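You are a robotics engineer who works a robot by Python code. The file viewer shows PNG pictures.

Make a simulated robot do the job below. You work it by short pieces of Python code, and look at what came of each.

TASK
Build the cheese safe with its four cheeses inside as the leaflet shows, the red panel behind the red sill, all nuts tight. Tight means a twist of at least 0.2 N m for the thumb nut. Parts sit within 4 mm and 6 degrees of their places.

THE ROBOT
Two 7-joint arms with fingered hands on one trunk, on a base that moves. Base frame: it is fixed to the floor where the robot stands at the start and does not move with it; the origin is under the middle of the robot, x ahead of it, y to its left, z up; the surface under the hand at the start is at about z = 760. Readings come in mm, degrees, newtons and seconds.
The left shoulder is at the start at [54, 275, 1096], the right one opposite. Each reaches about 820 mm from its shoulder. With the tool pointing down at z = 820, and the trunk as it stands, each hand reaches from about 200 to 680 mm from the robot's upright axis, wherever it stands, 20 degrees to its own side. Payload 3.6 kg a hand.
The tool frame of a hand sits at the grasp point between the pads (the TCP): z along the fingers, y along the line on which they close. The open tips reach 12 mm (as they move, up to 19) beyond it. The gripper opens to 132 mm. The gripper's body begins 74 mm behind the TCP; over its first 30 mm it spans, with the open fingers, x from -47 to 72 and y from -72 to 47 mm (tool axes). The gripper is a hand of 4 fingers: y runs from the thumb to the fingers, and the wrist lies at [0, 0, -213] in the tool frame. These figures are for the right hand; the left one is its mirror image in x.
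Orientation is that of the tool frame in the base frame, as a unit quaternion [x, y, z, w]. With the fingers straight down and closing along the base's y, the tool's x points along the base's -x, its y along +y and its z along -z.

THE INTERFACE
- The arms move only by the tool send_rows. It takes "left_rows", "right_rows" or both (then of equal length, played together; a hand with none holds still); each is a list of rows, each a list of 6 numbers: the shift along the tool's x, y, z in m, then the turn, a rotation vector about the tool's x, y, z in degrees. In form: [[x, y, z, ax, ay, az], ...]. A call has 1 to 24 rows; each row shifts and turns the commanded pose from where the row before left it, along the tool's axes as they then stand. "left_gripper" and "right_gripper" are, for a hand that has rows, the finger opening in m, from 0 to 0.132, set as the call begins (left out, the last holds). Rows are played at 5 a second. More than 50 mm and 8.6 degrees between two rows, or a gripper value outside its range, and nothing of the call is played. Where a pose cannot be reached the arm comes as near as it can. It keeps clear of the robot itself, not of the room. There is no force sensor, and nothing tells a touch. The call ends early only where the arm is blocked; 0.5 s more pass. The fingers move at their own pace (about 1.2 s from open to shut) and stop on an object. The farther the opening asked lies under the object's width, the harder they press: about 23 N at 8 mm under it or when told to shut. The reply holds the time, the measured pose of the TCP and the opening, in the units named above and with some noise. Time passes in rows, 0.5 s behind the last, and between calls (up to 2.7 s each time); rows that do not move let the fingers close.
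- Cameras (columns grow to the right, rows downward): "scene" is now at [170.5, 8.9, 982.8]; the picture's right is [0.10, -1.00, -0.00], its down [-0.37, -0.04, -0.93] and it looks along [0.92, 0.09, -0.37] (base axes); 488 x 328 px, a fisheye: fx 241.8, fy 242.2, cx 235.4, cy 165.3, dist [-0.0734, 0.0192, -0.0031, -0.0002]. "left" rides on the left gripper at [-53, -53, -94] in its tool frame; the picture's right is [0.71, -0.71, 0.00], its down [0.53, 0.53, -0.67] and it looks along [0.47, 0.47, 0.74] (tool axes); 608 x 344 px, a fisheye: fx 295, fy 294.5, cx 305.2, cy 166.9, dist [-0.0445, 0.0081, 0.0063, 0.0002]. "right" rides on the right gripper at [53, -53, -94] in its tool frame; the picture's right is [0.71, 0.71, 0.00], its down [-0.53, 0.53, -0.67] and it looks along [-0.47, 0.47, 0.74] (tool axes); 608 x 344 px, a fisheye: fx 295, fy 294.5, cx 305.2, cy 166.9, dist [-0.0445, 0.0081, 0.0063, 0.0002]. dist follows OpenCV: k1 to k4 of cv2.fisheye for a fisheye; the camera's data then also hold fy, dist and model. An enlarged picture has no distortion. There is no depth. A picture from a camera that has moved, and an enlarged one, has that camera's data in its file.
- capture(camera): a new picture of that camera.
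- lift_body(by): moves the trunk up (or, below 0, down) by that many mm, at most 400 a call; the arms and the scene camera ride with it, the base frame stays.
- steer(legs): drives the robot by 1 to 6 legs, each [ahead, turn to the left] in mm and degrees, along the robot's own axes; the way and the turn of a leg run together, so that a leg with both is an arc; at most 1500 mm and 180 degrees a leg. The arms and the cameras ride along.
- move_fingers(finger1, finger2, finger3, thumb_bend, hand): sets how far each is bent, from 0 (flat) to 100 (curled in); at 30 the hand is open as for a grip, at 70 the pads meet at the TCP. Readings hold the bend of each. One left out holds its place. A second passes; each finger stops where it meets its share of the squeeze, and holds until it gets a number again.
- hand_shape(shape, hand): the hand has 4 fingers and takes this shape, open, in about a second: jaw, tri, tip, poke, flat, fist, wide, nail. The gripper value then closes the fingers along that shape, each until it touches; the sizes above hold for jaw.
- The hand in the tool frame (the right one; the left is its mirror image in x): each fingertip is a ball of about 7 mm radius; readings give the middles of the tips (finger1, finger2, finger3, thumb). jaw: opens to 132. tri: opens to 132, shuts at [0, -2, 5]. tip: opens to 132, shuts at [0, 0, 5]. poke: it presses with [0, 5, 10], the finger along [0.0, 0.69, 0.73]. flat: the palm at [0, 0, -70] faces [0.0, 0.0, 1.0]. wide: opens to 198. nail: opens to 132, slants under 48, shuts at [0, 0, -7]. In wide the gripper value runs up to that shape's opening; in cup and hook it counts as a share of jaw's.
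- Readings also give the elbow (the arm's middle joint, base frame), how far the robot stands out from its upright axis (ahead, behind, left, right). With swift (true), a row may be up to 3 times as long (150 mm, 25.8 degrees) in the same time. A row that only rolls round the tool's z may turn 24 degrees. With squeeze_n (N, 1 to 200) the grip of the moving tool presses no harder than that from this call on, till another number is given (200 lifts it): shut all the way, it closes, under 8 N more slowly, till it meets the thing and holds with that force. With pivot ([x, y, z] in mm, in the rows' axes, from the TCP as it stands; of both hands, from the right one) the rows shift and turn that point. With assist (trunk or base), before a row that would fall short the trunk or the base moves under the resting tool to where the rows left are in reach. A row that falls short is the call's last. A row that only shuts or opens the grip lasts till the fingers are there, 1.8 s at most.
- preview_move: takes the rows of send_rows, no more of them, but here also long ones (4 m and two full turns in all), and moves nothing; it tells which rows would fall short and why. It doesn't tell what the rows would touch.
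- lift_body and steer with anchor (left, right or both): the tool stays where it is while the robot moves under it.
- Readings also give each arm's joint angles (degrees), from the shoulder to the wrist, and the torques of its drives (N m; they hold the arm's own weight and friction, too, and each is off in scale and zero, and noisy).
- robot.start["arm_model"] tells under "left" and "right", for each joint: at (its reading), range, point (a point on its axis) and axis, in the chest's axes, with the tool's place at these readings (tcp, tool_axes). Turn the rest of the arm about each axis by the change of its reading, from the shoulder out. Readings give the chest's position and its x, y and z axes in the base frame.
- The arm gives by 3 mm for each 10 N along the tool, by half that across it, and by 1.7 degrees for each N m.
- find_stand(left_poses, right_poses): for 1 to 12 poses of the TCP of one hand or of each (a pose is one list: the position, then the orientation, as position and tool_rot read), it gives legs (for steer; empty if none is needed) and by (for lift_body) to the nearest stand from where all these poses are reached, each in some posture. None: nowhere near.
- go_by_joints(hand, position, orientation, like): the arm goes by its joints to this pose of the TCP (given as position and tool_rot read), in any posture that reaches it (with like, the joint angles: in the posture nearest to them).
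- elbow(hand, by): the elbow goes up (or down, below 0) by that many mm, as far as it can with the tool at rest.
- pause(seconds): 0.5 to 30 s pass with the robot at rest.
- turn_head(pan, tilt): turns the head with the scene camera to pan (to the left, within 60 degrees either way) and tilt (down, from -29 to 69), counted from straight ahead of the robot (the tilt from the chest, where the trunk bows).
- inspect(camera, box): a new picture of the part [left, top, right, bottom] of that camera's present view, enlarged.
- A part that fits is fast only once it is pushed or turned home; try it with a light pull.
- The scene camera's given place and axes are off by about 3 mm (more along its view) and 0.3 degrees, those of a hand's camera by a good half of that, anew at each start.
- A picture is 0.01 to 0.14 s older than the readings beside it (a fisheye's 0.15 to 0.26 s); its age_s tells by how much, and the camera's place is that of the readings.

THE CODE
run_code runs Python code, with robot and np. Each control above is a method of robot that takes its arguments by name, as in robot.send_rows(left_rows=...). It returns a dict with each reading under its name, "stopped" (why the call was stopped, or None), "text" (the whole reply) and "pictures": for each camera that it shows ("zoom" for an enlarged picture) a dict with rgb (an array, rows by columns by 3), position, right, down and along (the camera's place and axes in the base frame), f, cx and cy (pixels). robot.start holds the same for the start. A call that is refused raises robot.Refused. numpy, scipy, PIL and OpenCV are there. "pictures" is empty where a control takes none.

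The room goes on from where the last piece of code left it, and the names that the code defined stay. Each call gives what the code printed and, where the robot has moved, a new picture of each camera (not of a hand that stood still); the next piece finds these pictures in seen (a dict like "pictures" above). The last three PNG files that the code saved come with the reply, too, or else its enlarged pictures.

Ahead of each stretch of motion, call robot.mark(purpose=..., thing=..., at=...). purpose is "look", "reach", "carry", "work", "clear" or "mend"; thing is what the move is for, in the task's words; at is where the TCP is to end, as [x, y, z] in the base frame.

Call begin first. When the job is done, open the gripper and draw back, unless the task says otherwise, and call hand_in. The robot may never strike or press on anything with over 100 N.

Request:
begin()

```text
The code runs in /workdir/runs/start0.
clock: 0.0
left_position: [493.9, 158.5, 1113.5]
left_tool_rot: [0.0, 1.0, -0.001, -0.001]
left_finger_gap: 132.1
left_shape: jaw
left_bend: [30.0, 30.0, 30.0, 30.0]
left_fingertips: [[-73.0, 0.0, 4.5], [0.0, 72.7, 4.8], [73.1, -0.5, 4.7], [-0.3, -73.2, 5.5]]
left_joint angles: [105.5, 44.8, -57.8, 75.6, -76.5, 114.8, -31.0]
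left_joint torques: [16.19, 3.16, 5.11, -1.17, 0.23, -0.04, 0.18]
left_elbow: [333.7, 365.8, 1204.6]
right_position: [527.4, -240.0, 1020.3]
right_tool_rot: [0.0, 1.0, 0.0, 0.0]
right_finger_gap: 131.7
right_shape: jaw
right_bend: [30.0, 30.0, 30.0, 30.0]
right_fingertips: [[72.1, 0.6, 4.8], [-0.3, 71.4, 4.7], [-72.5, -0.8, 4.9], [-0.3, -72.7, 5.6]]
right_joint angles: [85.5, 49.2, -46.0, 80.7, 88.1, -115.2, -41.0]
right_joint torques: [12.46, 2.93, 2.94, 1.56, -0.21, -0.11, 0.0]
right_elbow: [333.8, -419.9, 1115.4]
trunk travel left (down, up): [-350.0, 326.0]
robot x, y, heading: [3.3, 3.6, -0.0]
stands out: [607.0, 250.0, 439.0, 496.0]
chest position: [15.3, 0.6, 1073.5]
chest axes: [[0.998, 0.0, -0.0636], [0.0, 1.0, 0.0], [0.0636, 0.0, 0.998]]
head pan, tilt: [5.5, 21.9]
at 0 s; pictures: scene, right, left
```

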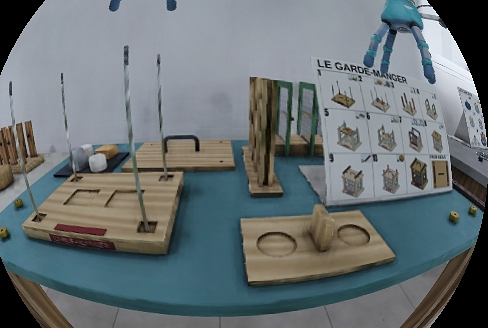

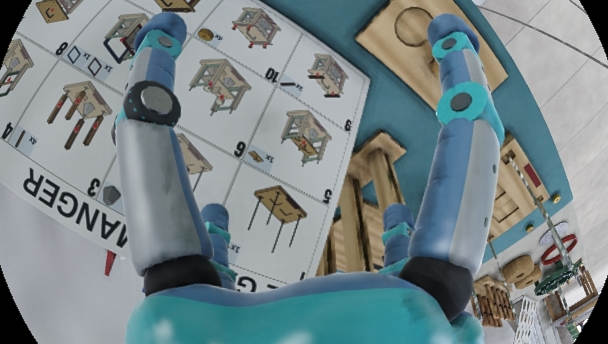

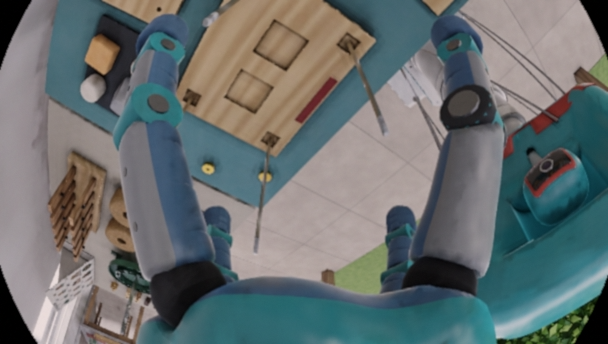

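```python
from PIL import Image
import cv2, json
print(robot.start.keys())
print(robot.start['arm_model'])
r=robot.inspect(camera='scene', box=[305,50,455,210])
z=r['pictures']['zoom']; print({k:v for k,v in z.items() if k!='rgb'}, z['rgb'].shape)
print(r['text'])
```

```text
dict_keys(['stopped', 'text', 'clock', 'left_position', 'left_tool_rot', 'left_finger_gap', 'left_shape', 'left_bend', 'left_fingertips', 'left_joint angles', 'left_joint torques', 'left_elbow', 'right_position', 'right_tool_rot', 'right_finger_gap', 'right_shape', 'right_bend', 'right_fingertips', 'right_joint angles', 'right_joint torques', 'right_elbow', 'trunk travel left (down, up)', 'robot x, y, heading', 'stands out', 'chest position', 'chest axes', 'head pan, tilt', 'pictures', 'arm_model'])
{'left': {'at': [105.51, 44.79, -57.81, 75.56, -76.53, 114.79, -31.04], 'range': [[-66.0, 170.0], [-23.0, 147.0], [-147.0, 147.0], [2.0, 144.0], [-164.0, 164.0], [-115.0, 115.0], [-172.0, 172.0]], 'point': [[18.7, 214.6, 1.4], [38.1, 275.1, 25.8], [118.0, 310.0, 59.9], [311.2, 365.1, 150.2], [374.2, 310.5, 199.2], [460.4, 158.2, 287.0], [463.9, 158.2, 232.1]], 'axis': [[0.0003, -0.9553, -0.2955], [-0.2685, -0.2847, 0.9202], [-0.8535, -0.3726, -0.3643], [0.4651, -0.2295, -0.855], [-0.4404, 0.7779, -0.4484], [0.8551, 0.5155, 0.0545], [-0.0637, 0.0001, 0.998]], 'slides': [False, False, False, False, False, False, False], 'tcp': [474.0, 158.1, 74.5], 'tool_axes': [[-0.998, 0.0001, -0.0637], [0.0001, 1.0, -0.0001], [0.0637, -0.0001, -0.998]]}, 'right': {'at': [85.45, 49.22, -45.95, 80.72, 88.1, -115.21, -41.04], 'range': [[-66.0, 170.0], [-23.0, 147.0], [-147.0, 147.0], [2.0, 144.0], [-164.0, 164.0], [-115.0, 115.0], [-172.0, 172.0]], 'point': [[18.7, -214.6, 1.4], [38.7, -277.1, 19.2], [117.8, -326.4, 27.9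], [315.1, -418.7, 61.5], [389.4, -374.6, 104.7], [500.1, -240.9, 195.4], [503.6, -240.9, 140.5]], 'axis': [[-0.0003, -0.9553, 0.2955], [-0.0782, -0.2946, -0.9524], [0.845, -0.5265, 0.0935], [-0.3116, -0.3427, 0.8863], [0.5653, 0.6829, 0.4628], [0.753, -0.6562, 0.0485], [0.0639, -0.0005, -0.998]], 'slides': [False, False, False, False, False, False, False], 'tcp': [513.7, -241.0, -17.1], 'tool_axes': [[-0.998, -0.0005, -0.0639], [-0.0005, 1.0, -0.0005], [0.0639, -0.0005, -0.998]]}}
{'position': array([170.5,   8.9, 982.8]), 'right': array([ 9.530e-02, -9.954e-01, -1.000e-04]), 'down': array([-0.373 , -0.0356, -0.9271]), 'along': array([ 0.9229,  0.0884, -0.3747]), 'f': 340.7, 'cx': -102.7, 'cy': 347.8, 'age_s': 0.218} (488, 488, 3)
1.41 times; it has an f, cx and cy of its own
at 0 s; pictures: 002_zoom.png
```

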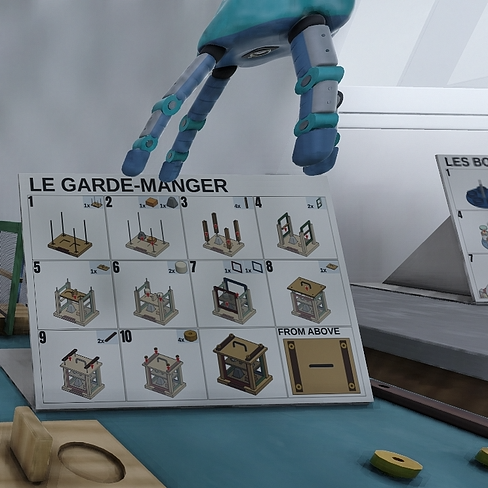

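```python
def zoom(cam, box, name=None, scale=2):
    r=robot.inspect(camera=cam, box=[int(b) for b in box])
    z=r['pictures']['zoom']
    if name:
        im=Image.fromarray(z['rgb']); im=im.resize((int(im.width*scale),int(im.height*scale)),Image.LANCZOS); im.save(name)
    return z
zoom('scene',[318,68,368,118],'a.png')
zoom('scene',[362,74,412,124],'b.png')
zoom('scene',[398,82,448,132],'c.png')
```

```text
at 0 s; pictures: a.png, b.png, c.png
```

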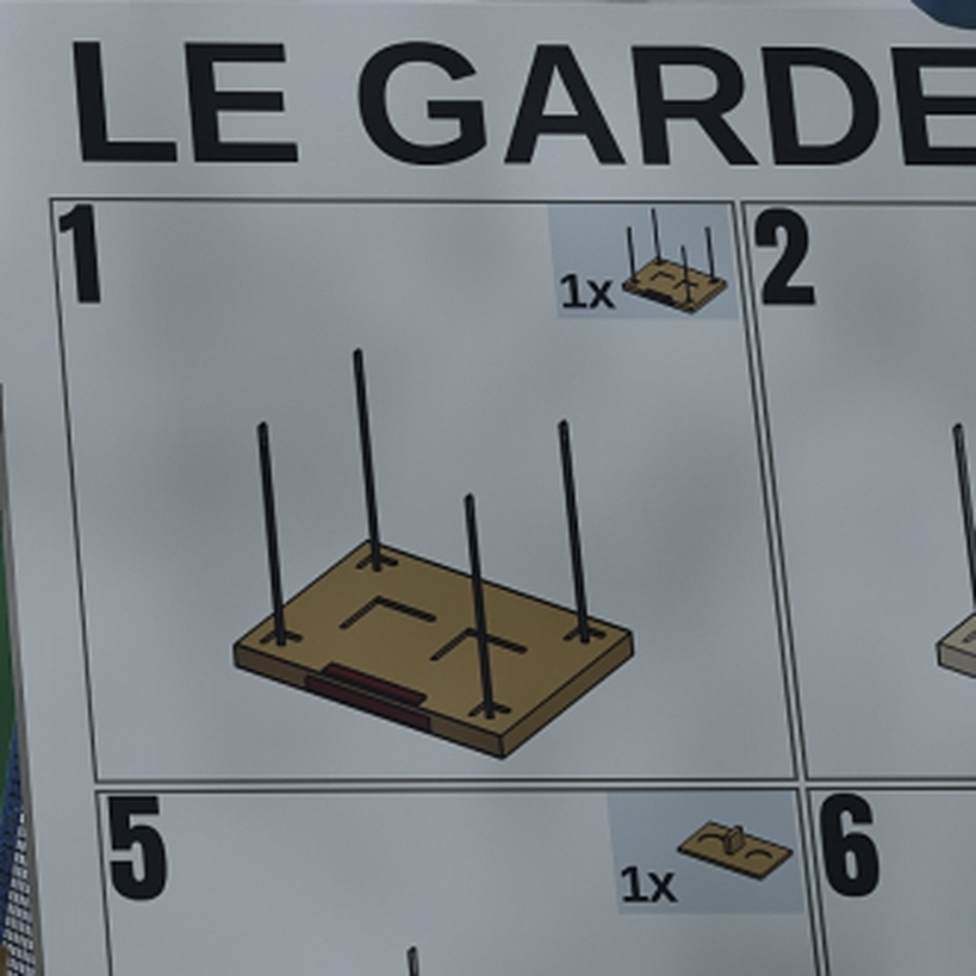

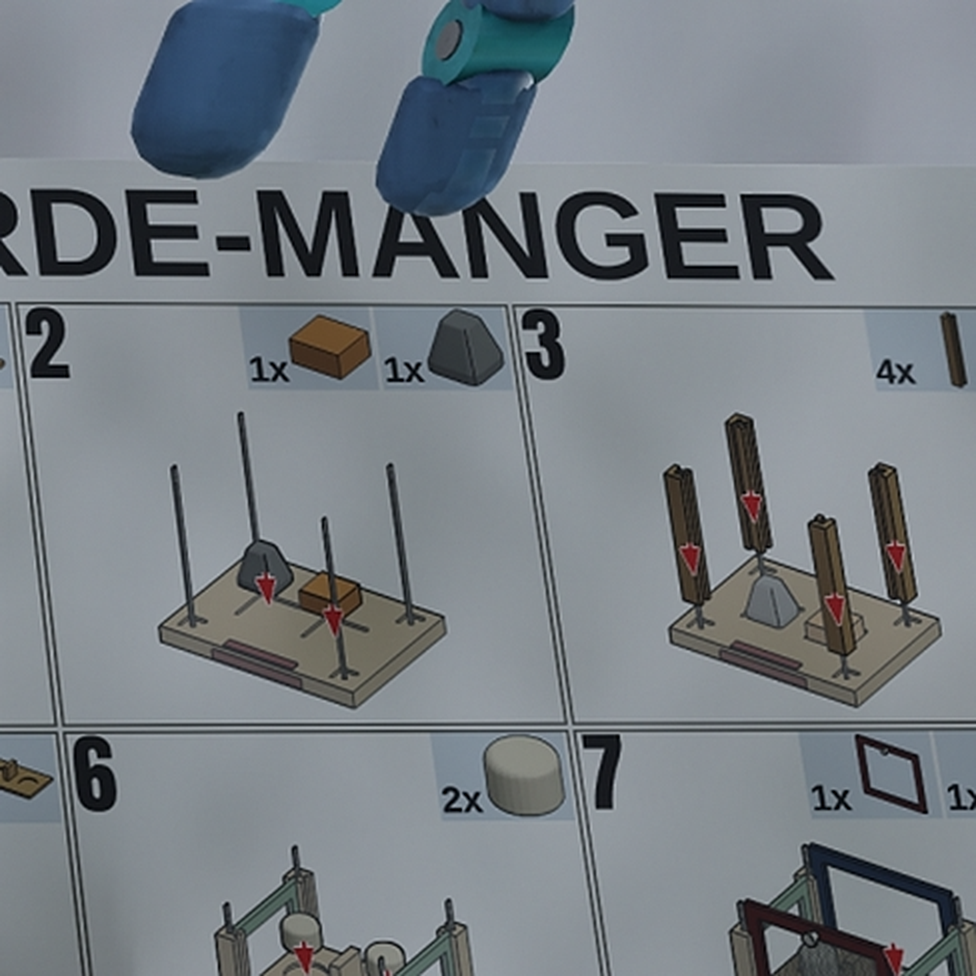

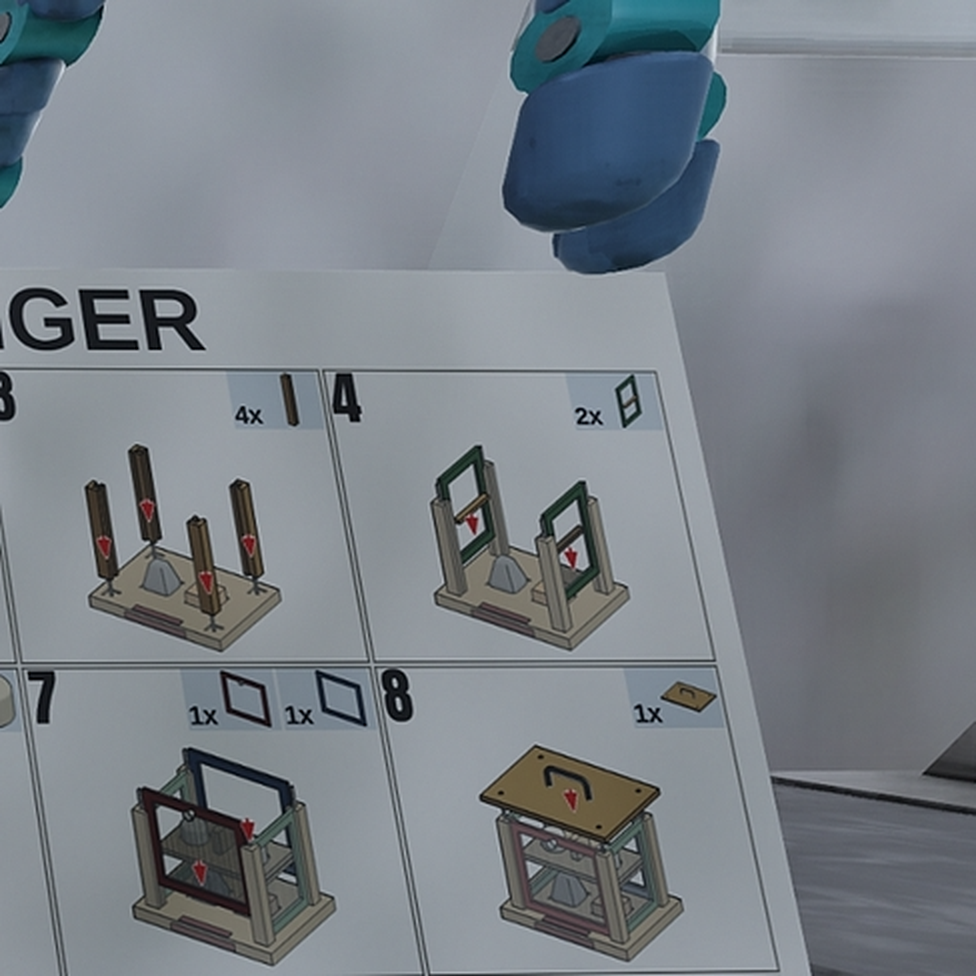

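```python
def zc(cam,c,h,name=None,scale=2,w=None):
    w=w or h
    return zoom(cam,[c[0]-w,c[1]-h,c[0]+w,c[1]+h],name,scale)
zc('scene',(380,98),17,'a.png')
zc('scene',(408,103),14,'b.png')
zc('scene',(431,108),12,'c.png')
```

```text
at 0 s; pictures: a.png, b.png, c.png
```

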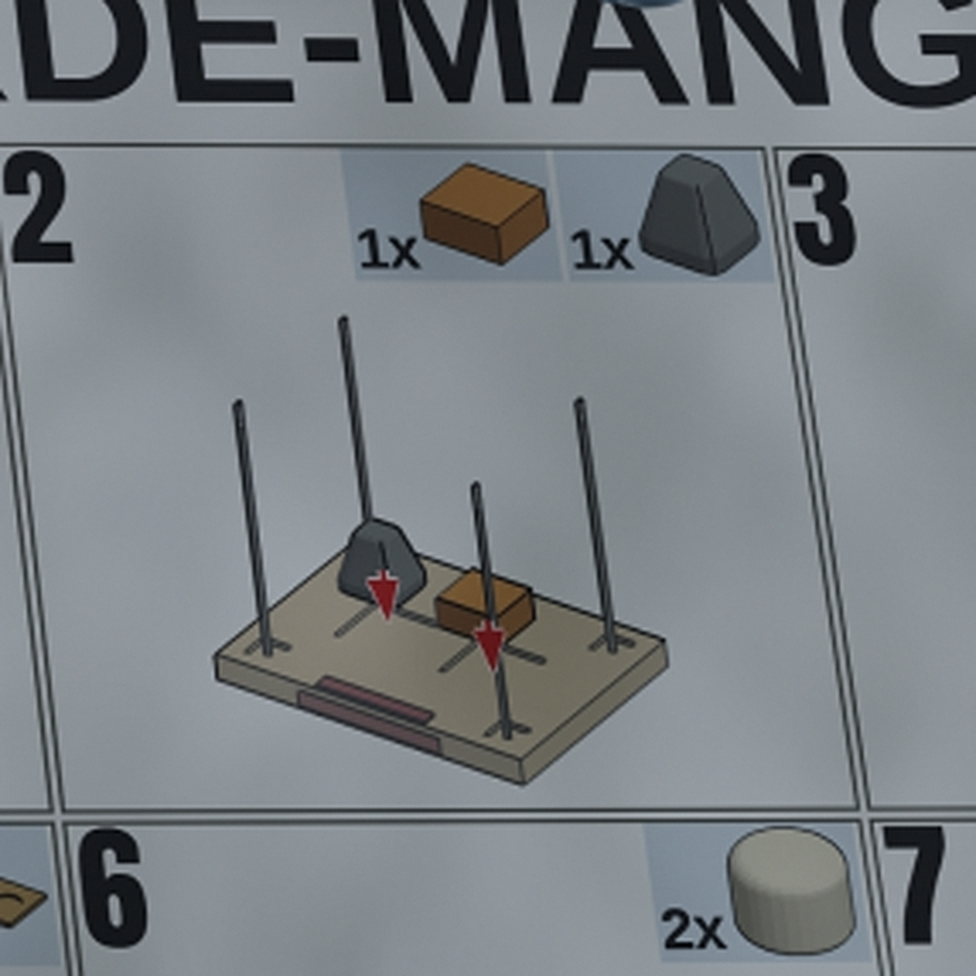

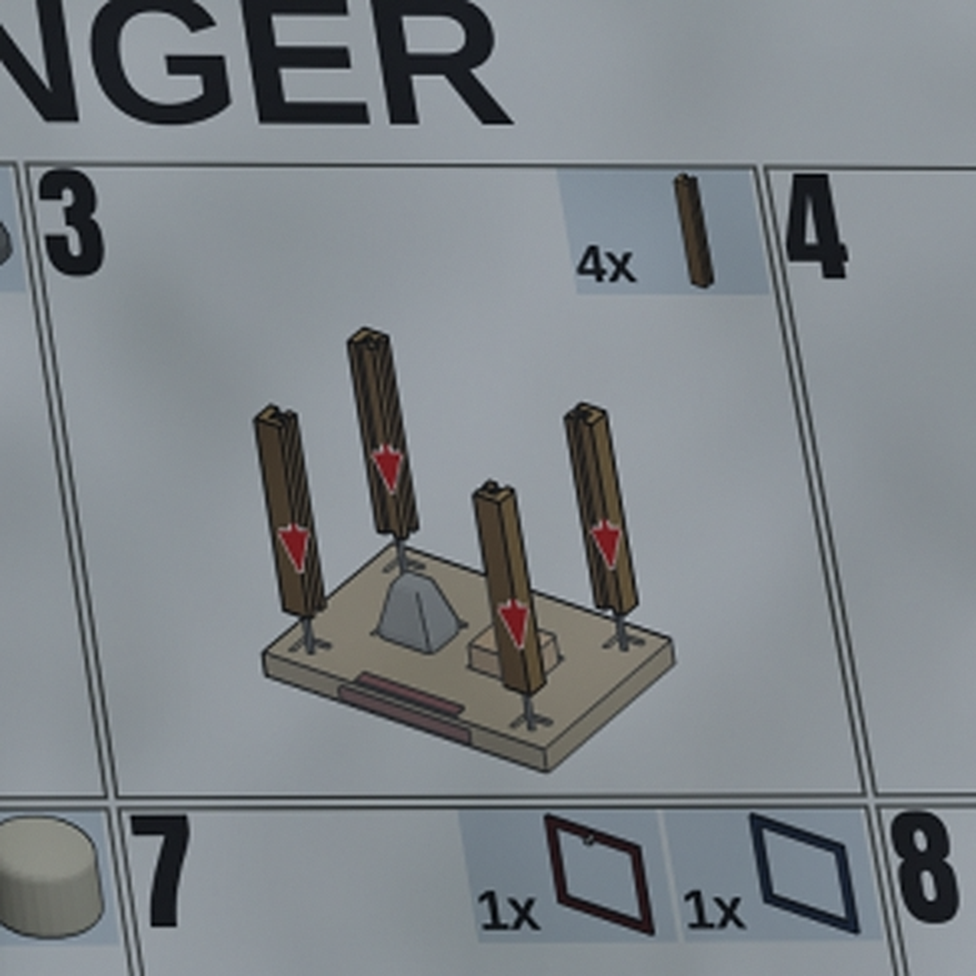

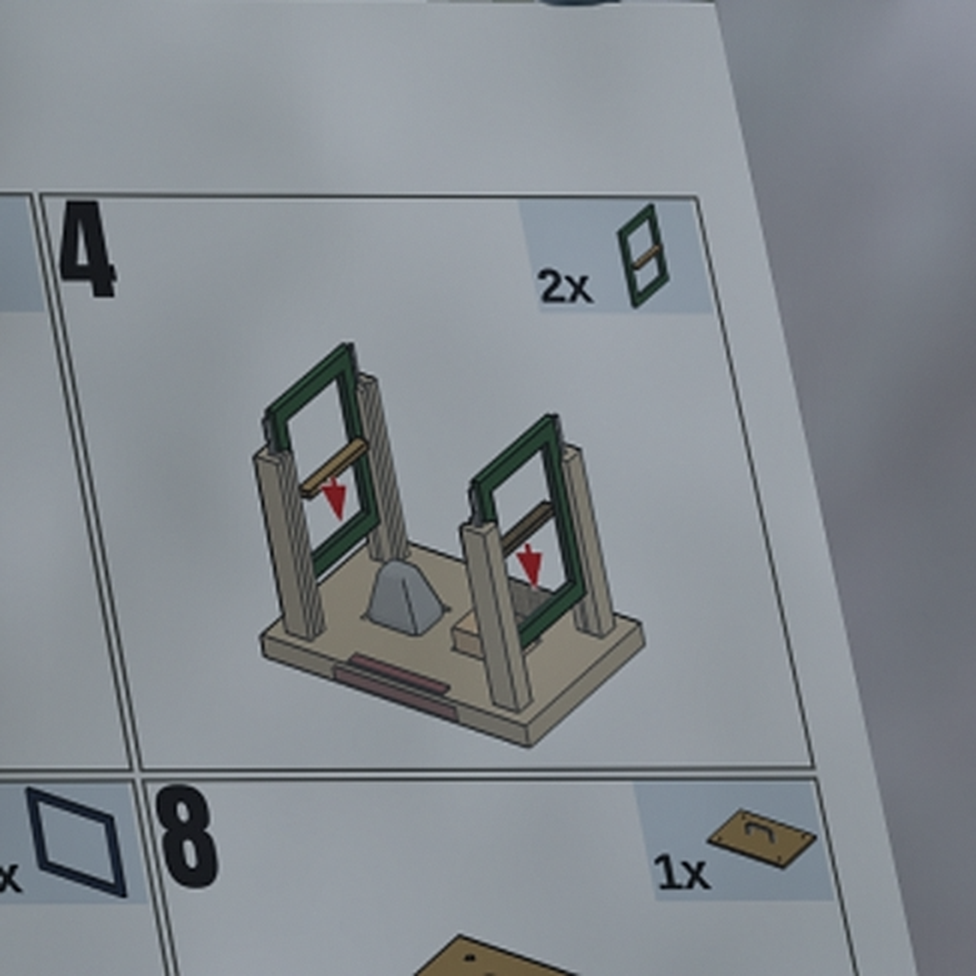

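```python
zc('scene',(348,133),22,'a.png')
zc('scene',(386,135),18,'b.png')
zc('scene',(413,137),15,'c.png')
```

```text
at 0 s; pictures: a.png, b.png, c.png
```

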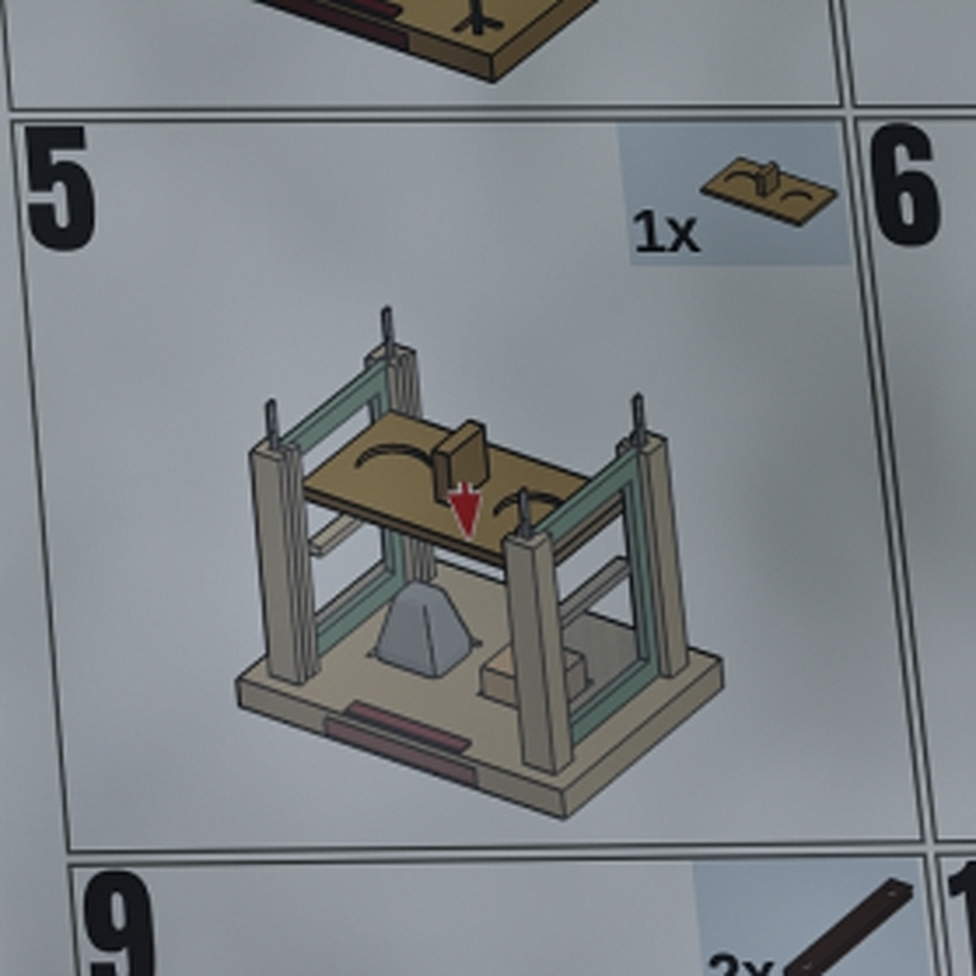

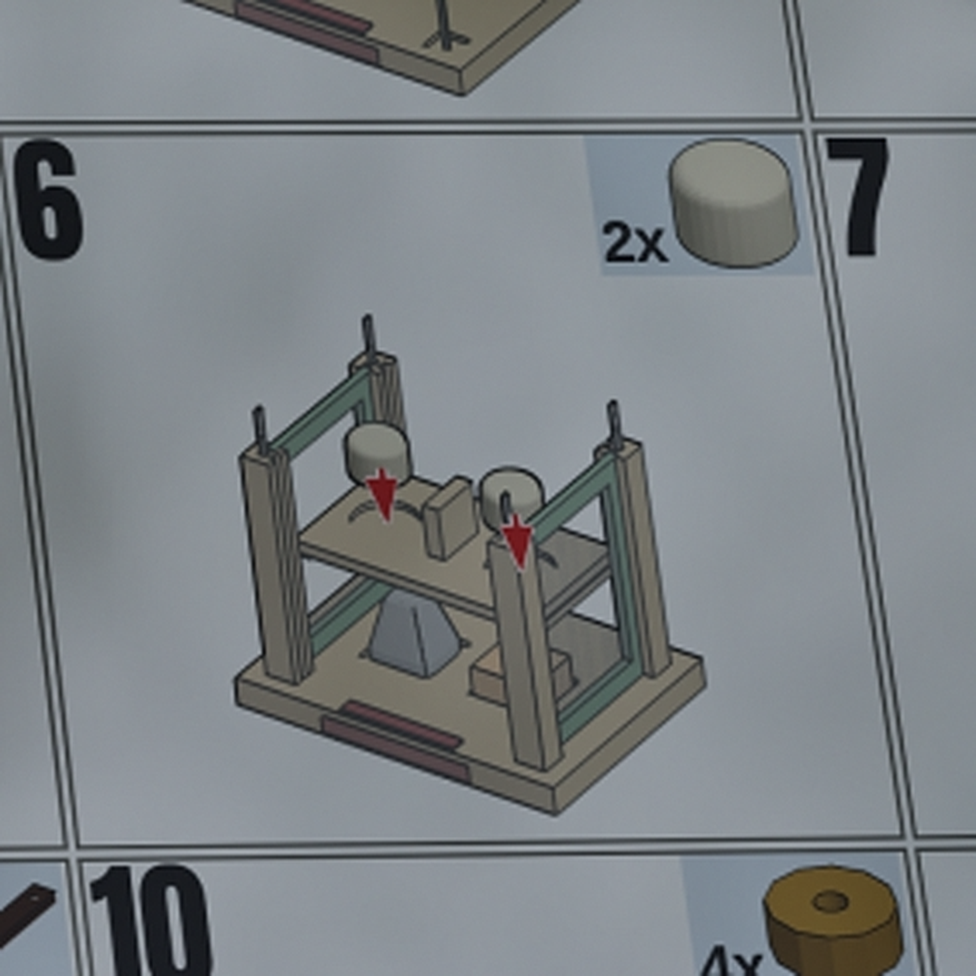

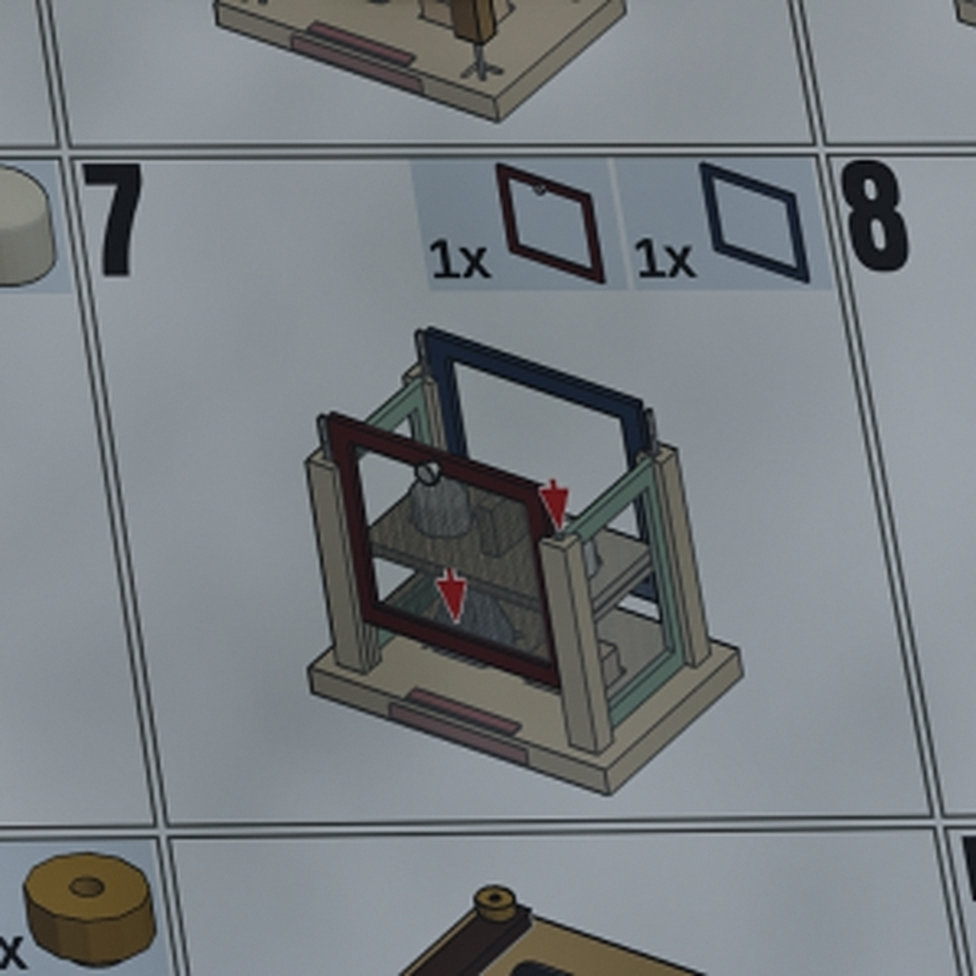

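```python
zc('scene',(435,139),13,'a.png')
zc('scene',(352,178),22,'b.png')
zc('scene',(390,176),19,'c.png')
```

```text
at 0 s; pictures: a.png, b.png, c.png
```

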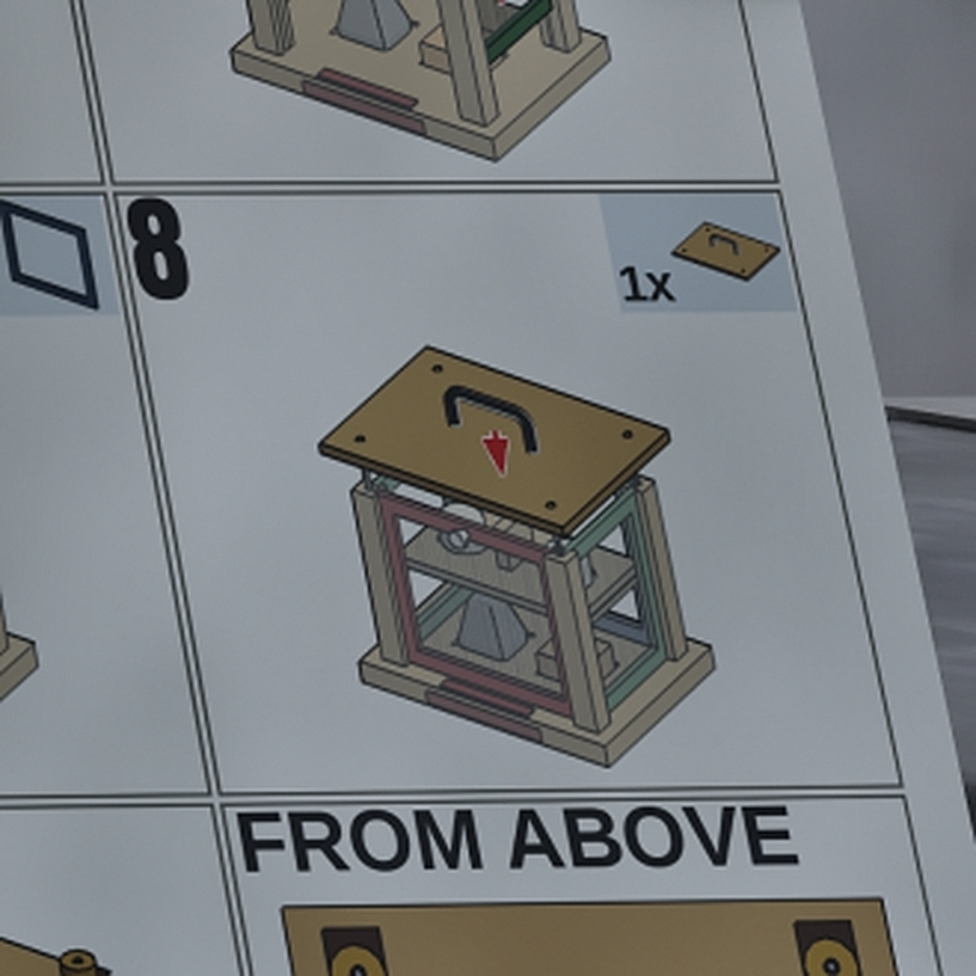

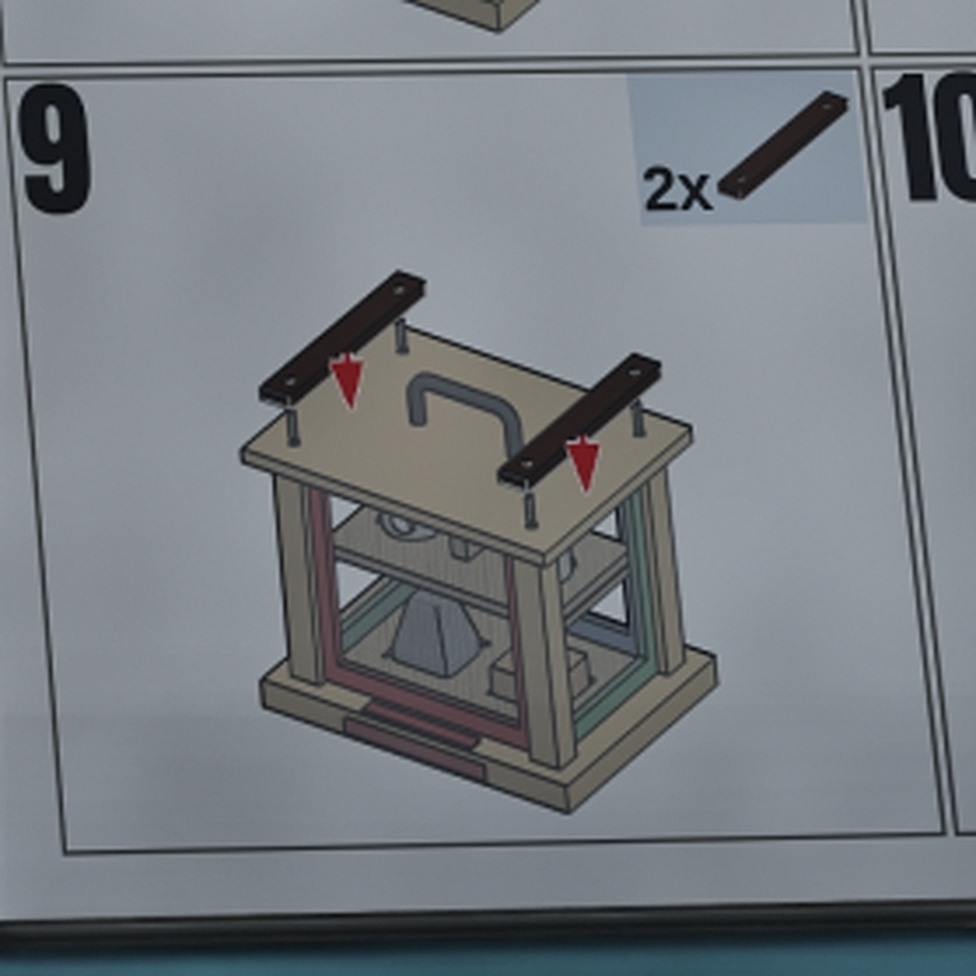

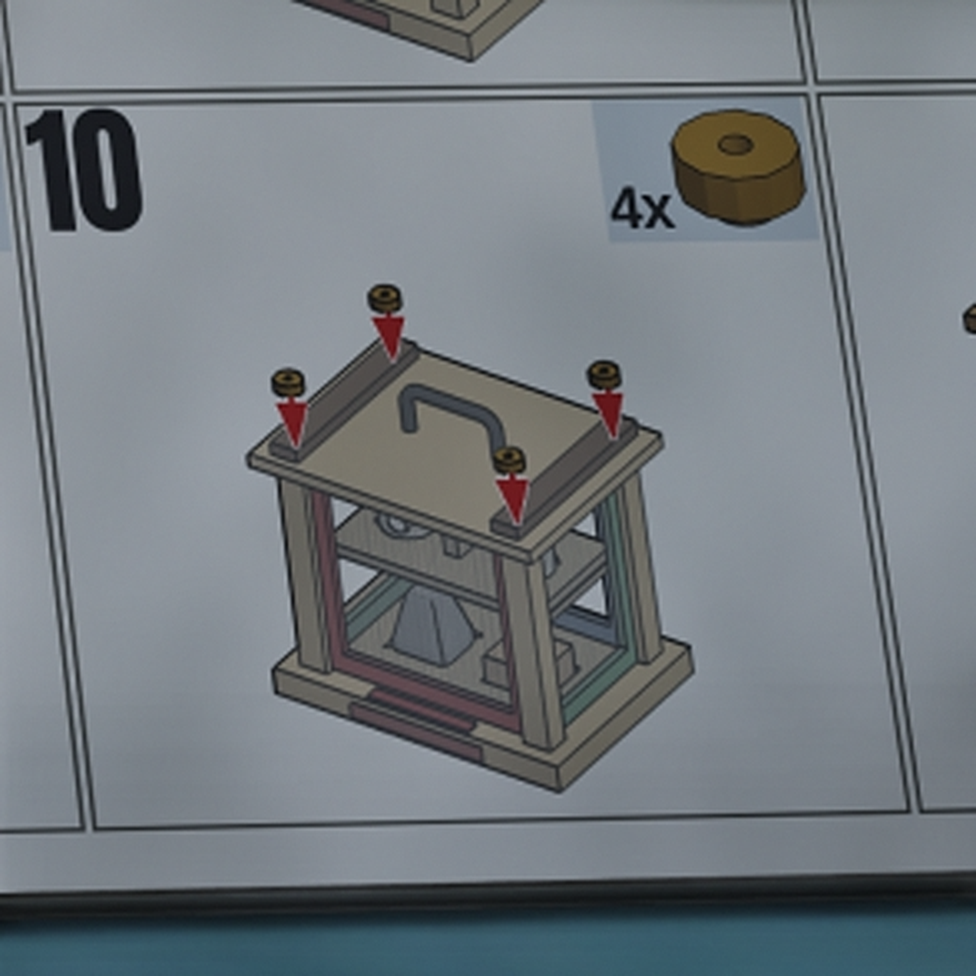

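```python
zc('scene',(418,174),15,'a.png')
zc('scene',(440,172),13,'b.png')
zoom('scene',[0,30,200,270],'c.png')
```

```text
at 0 s; pictures: a.png, b.png, c.png
```

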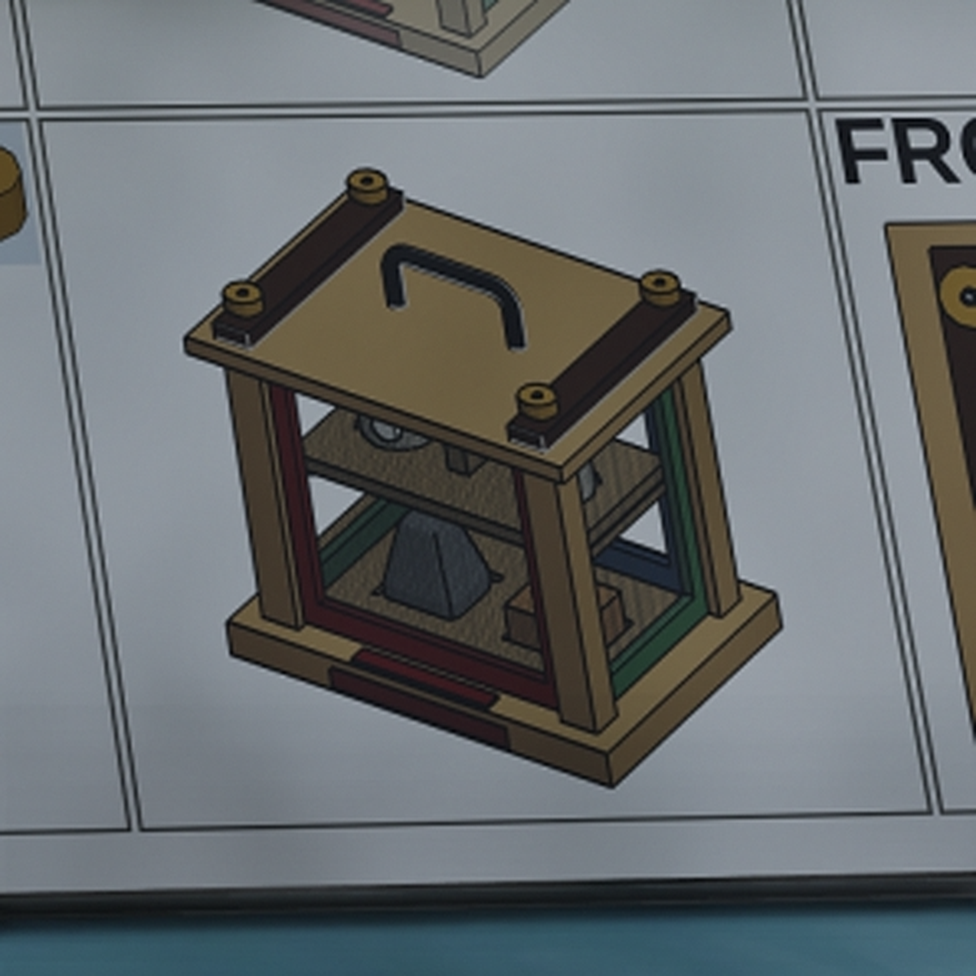

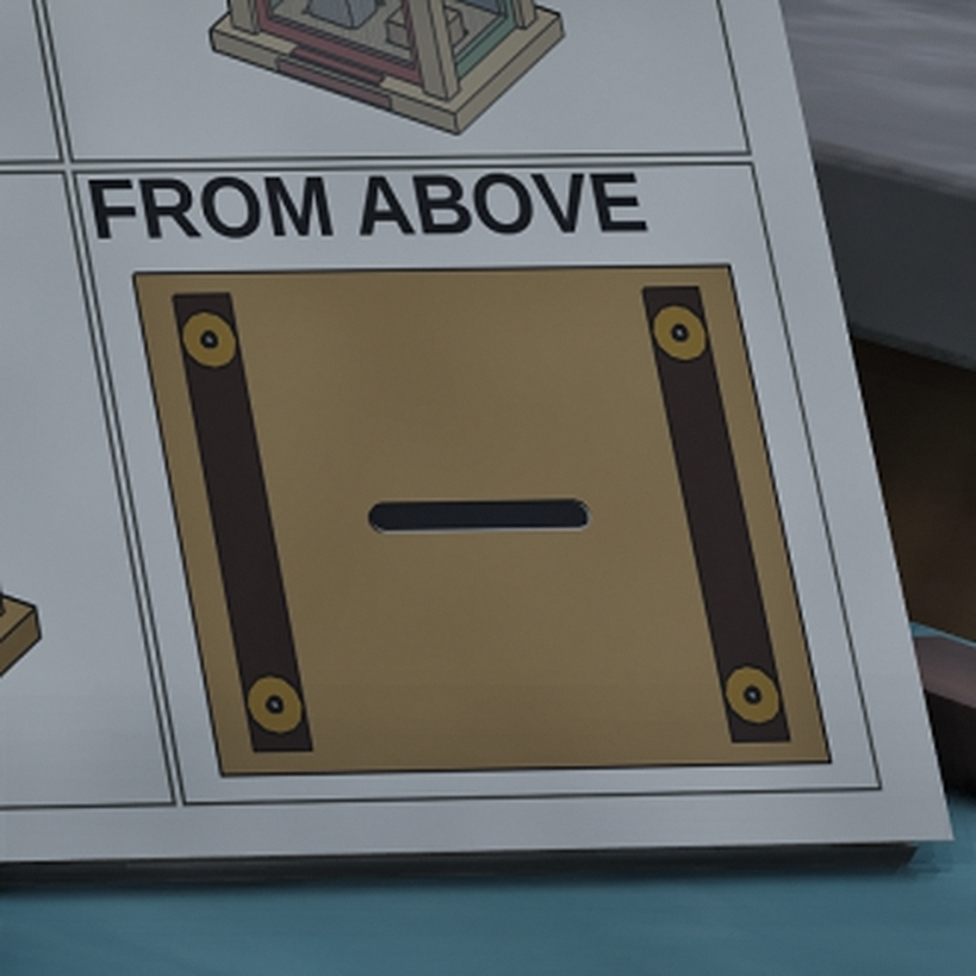

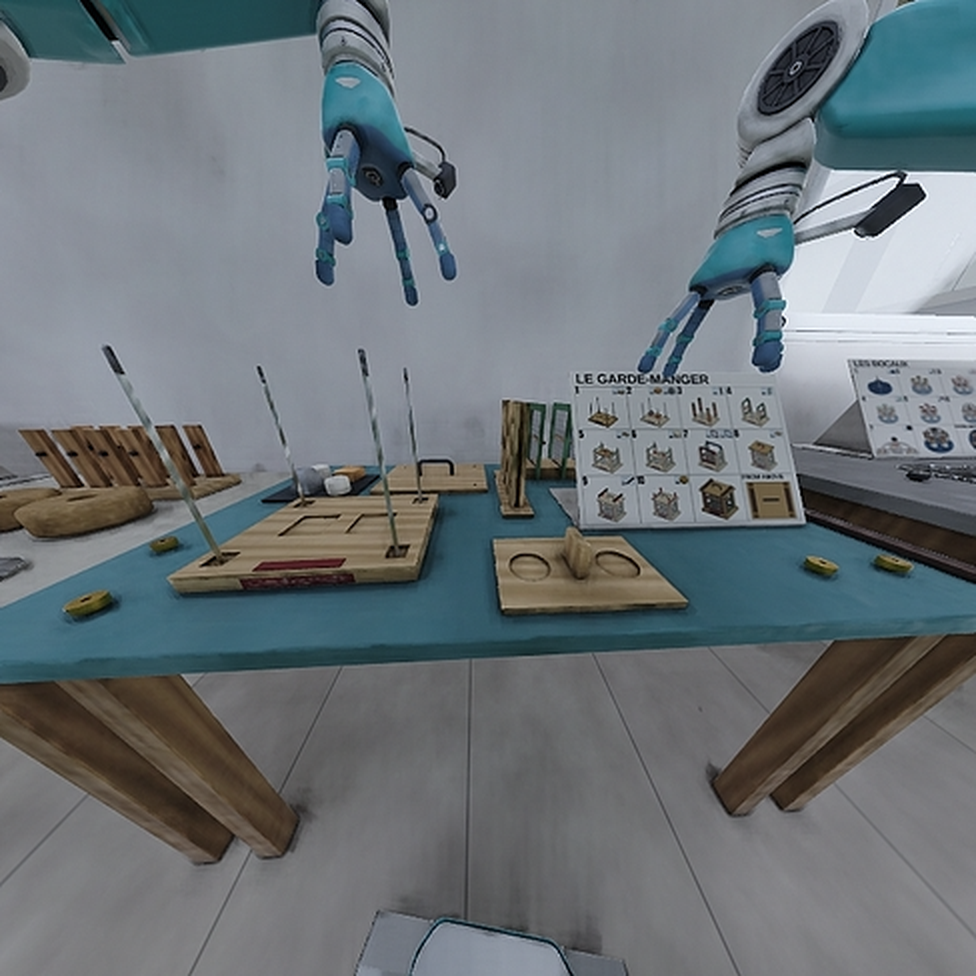

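```python
zoom('scene',[235,65,335,205],'a.png')
zoom('scene',[50,120,130,200],'b.png')
zoom('scene',[115,115,245,200],'c.png')
```

```text
at 0 s; pictures: a.png, b.png, c.png
```

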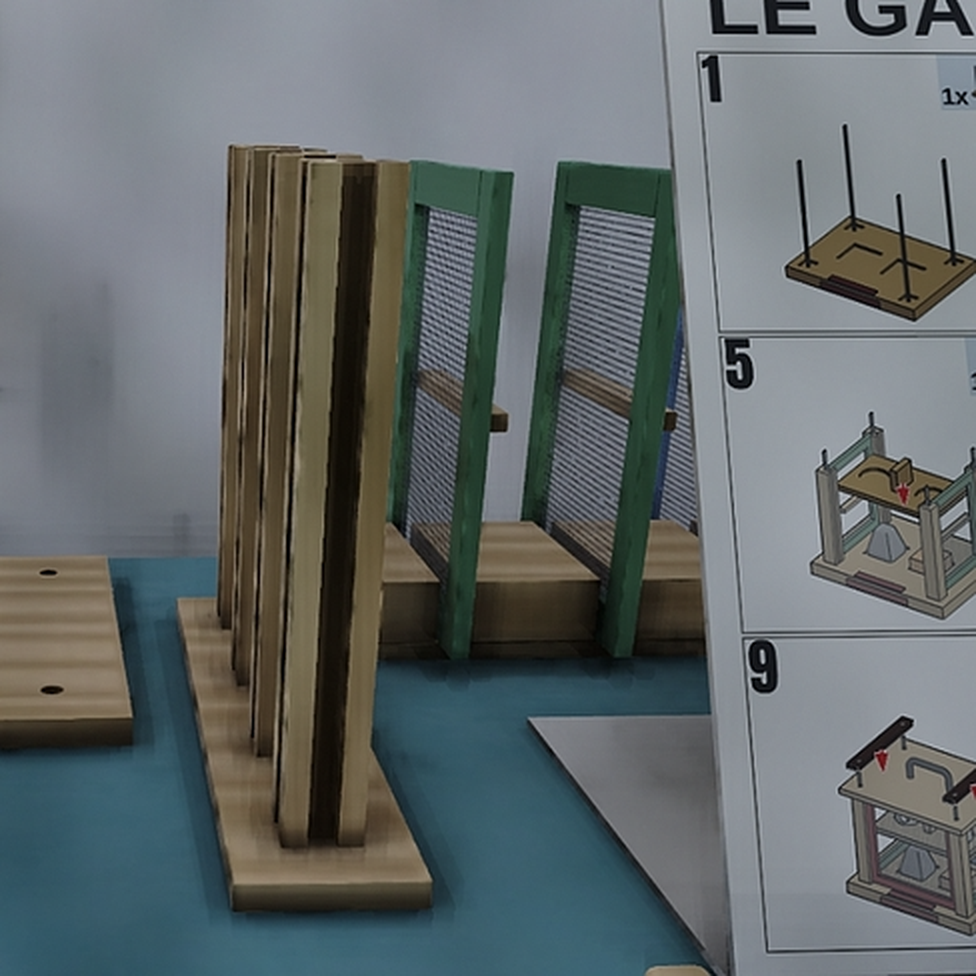

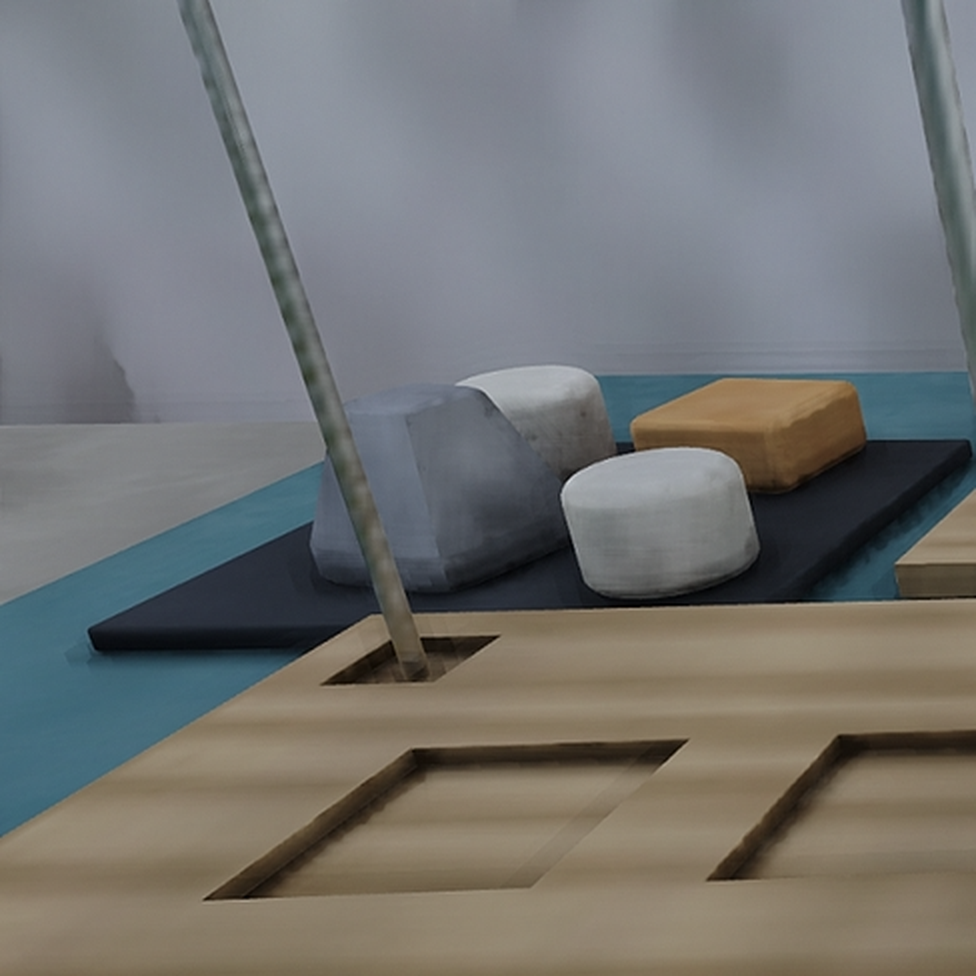

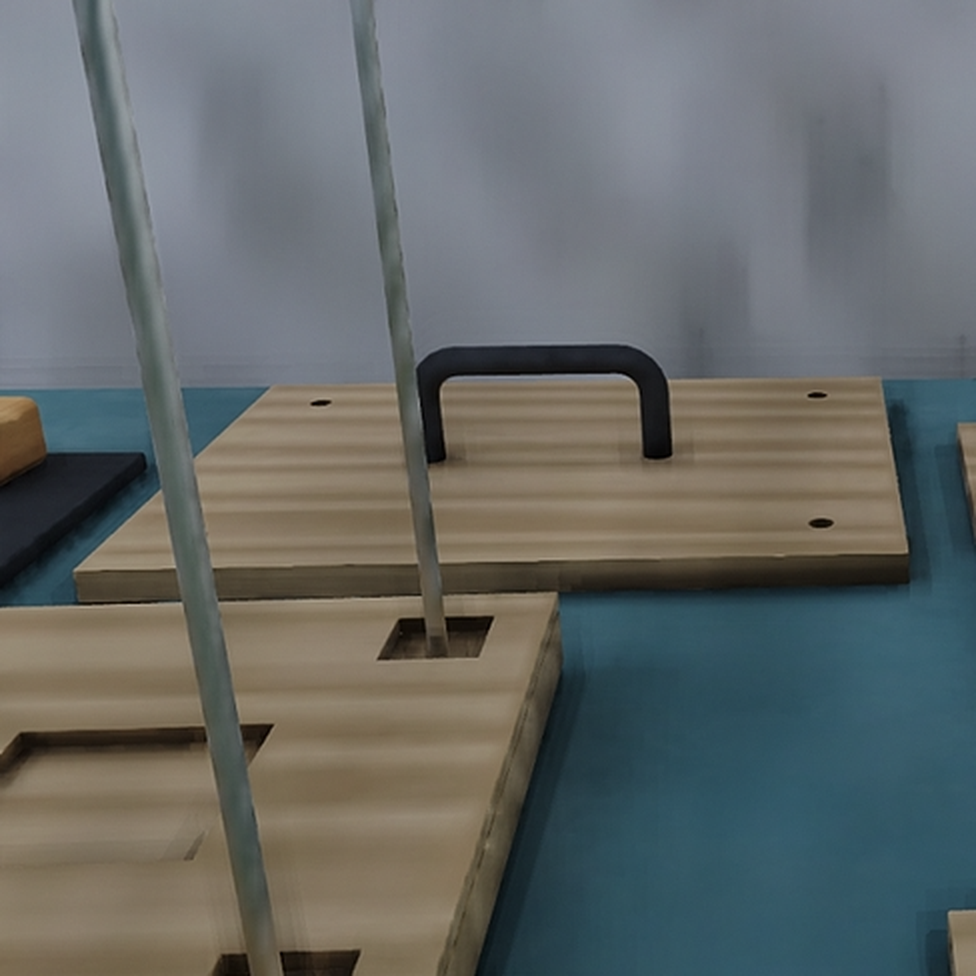

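```python
zoom('left',[150,0,400,200],'a.png')
zoom('right',[300,0,560,280],'b.png')
zoom('left',[40,0,200,140],'c.png')
```

```text
at 0 s; pictures: a.png, b.png, c.png
```

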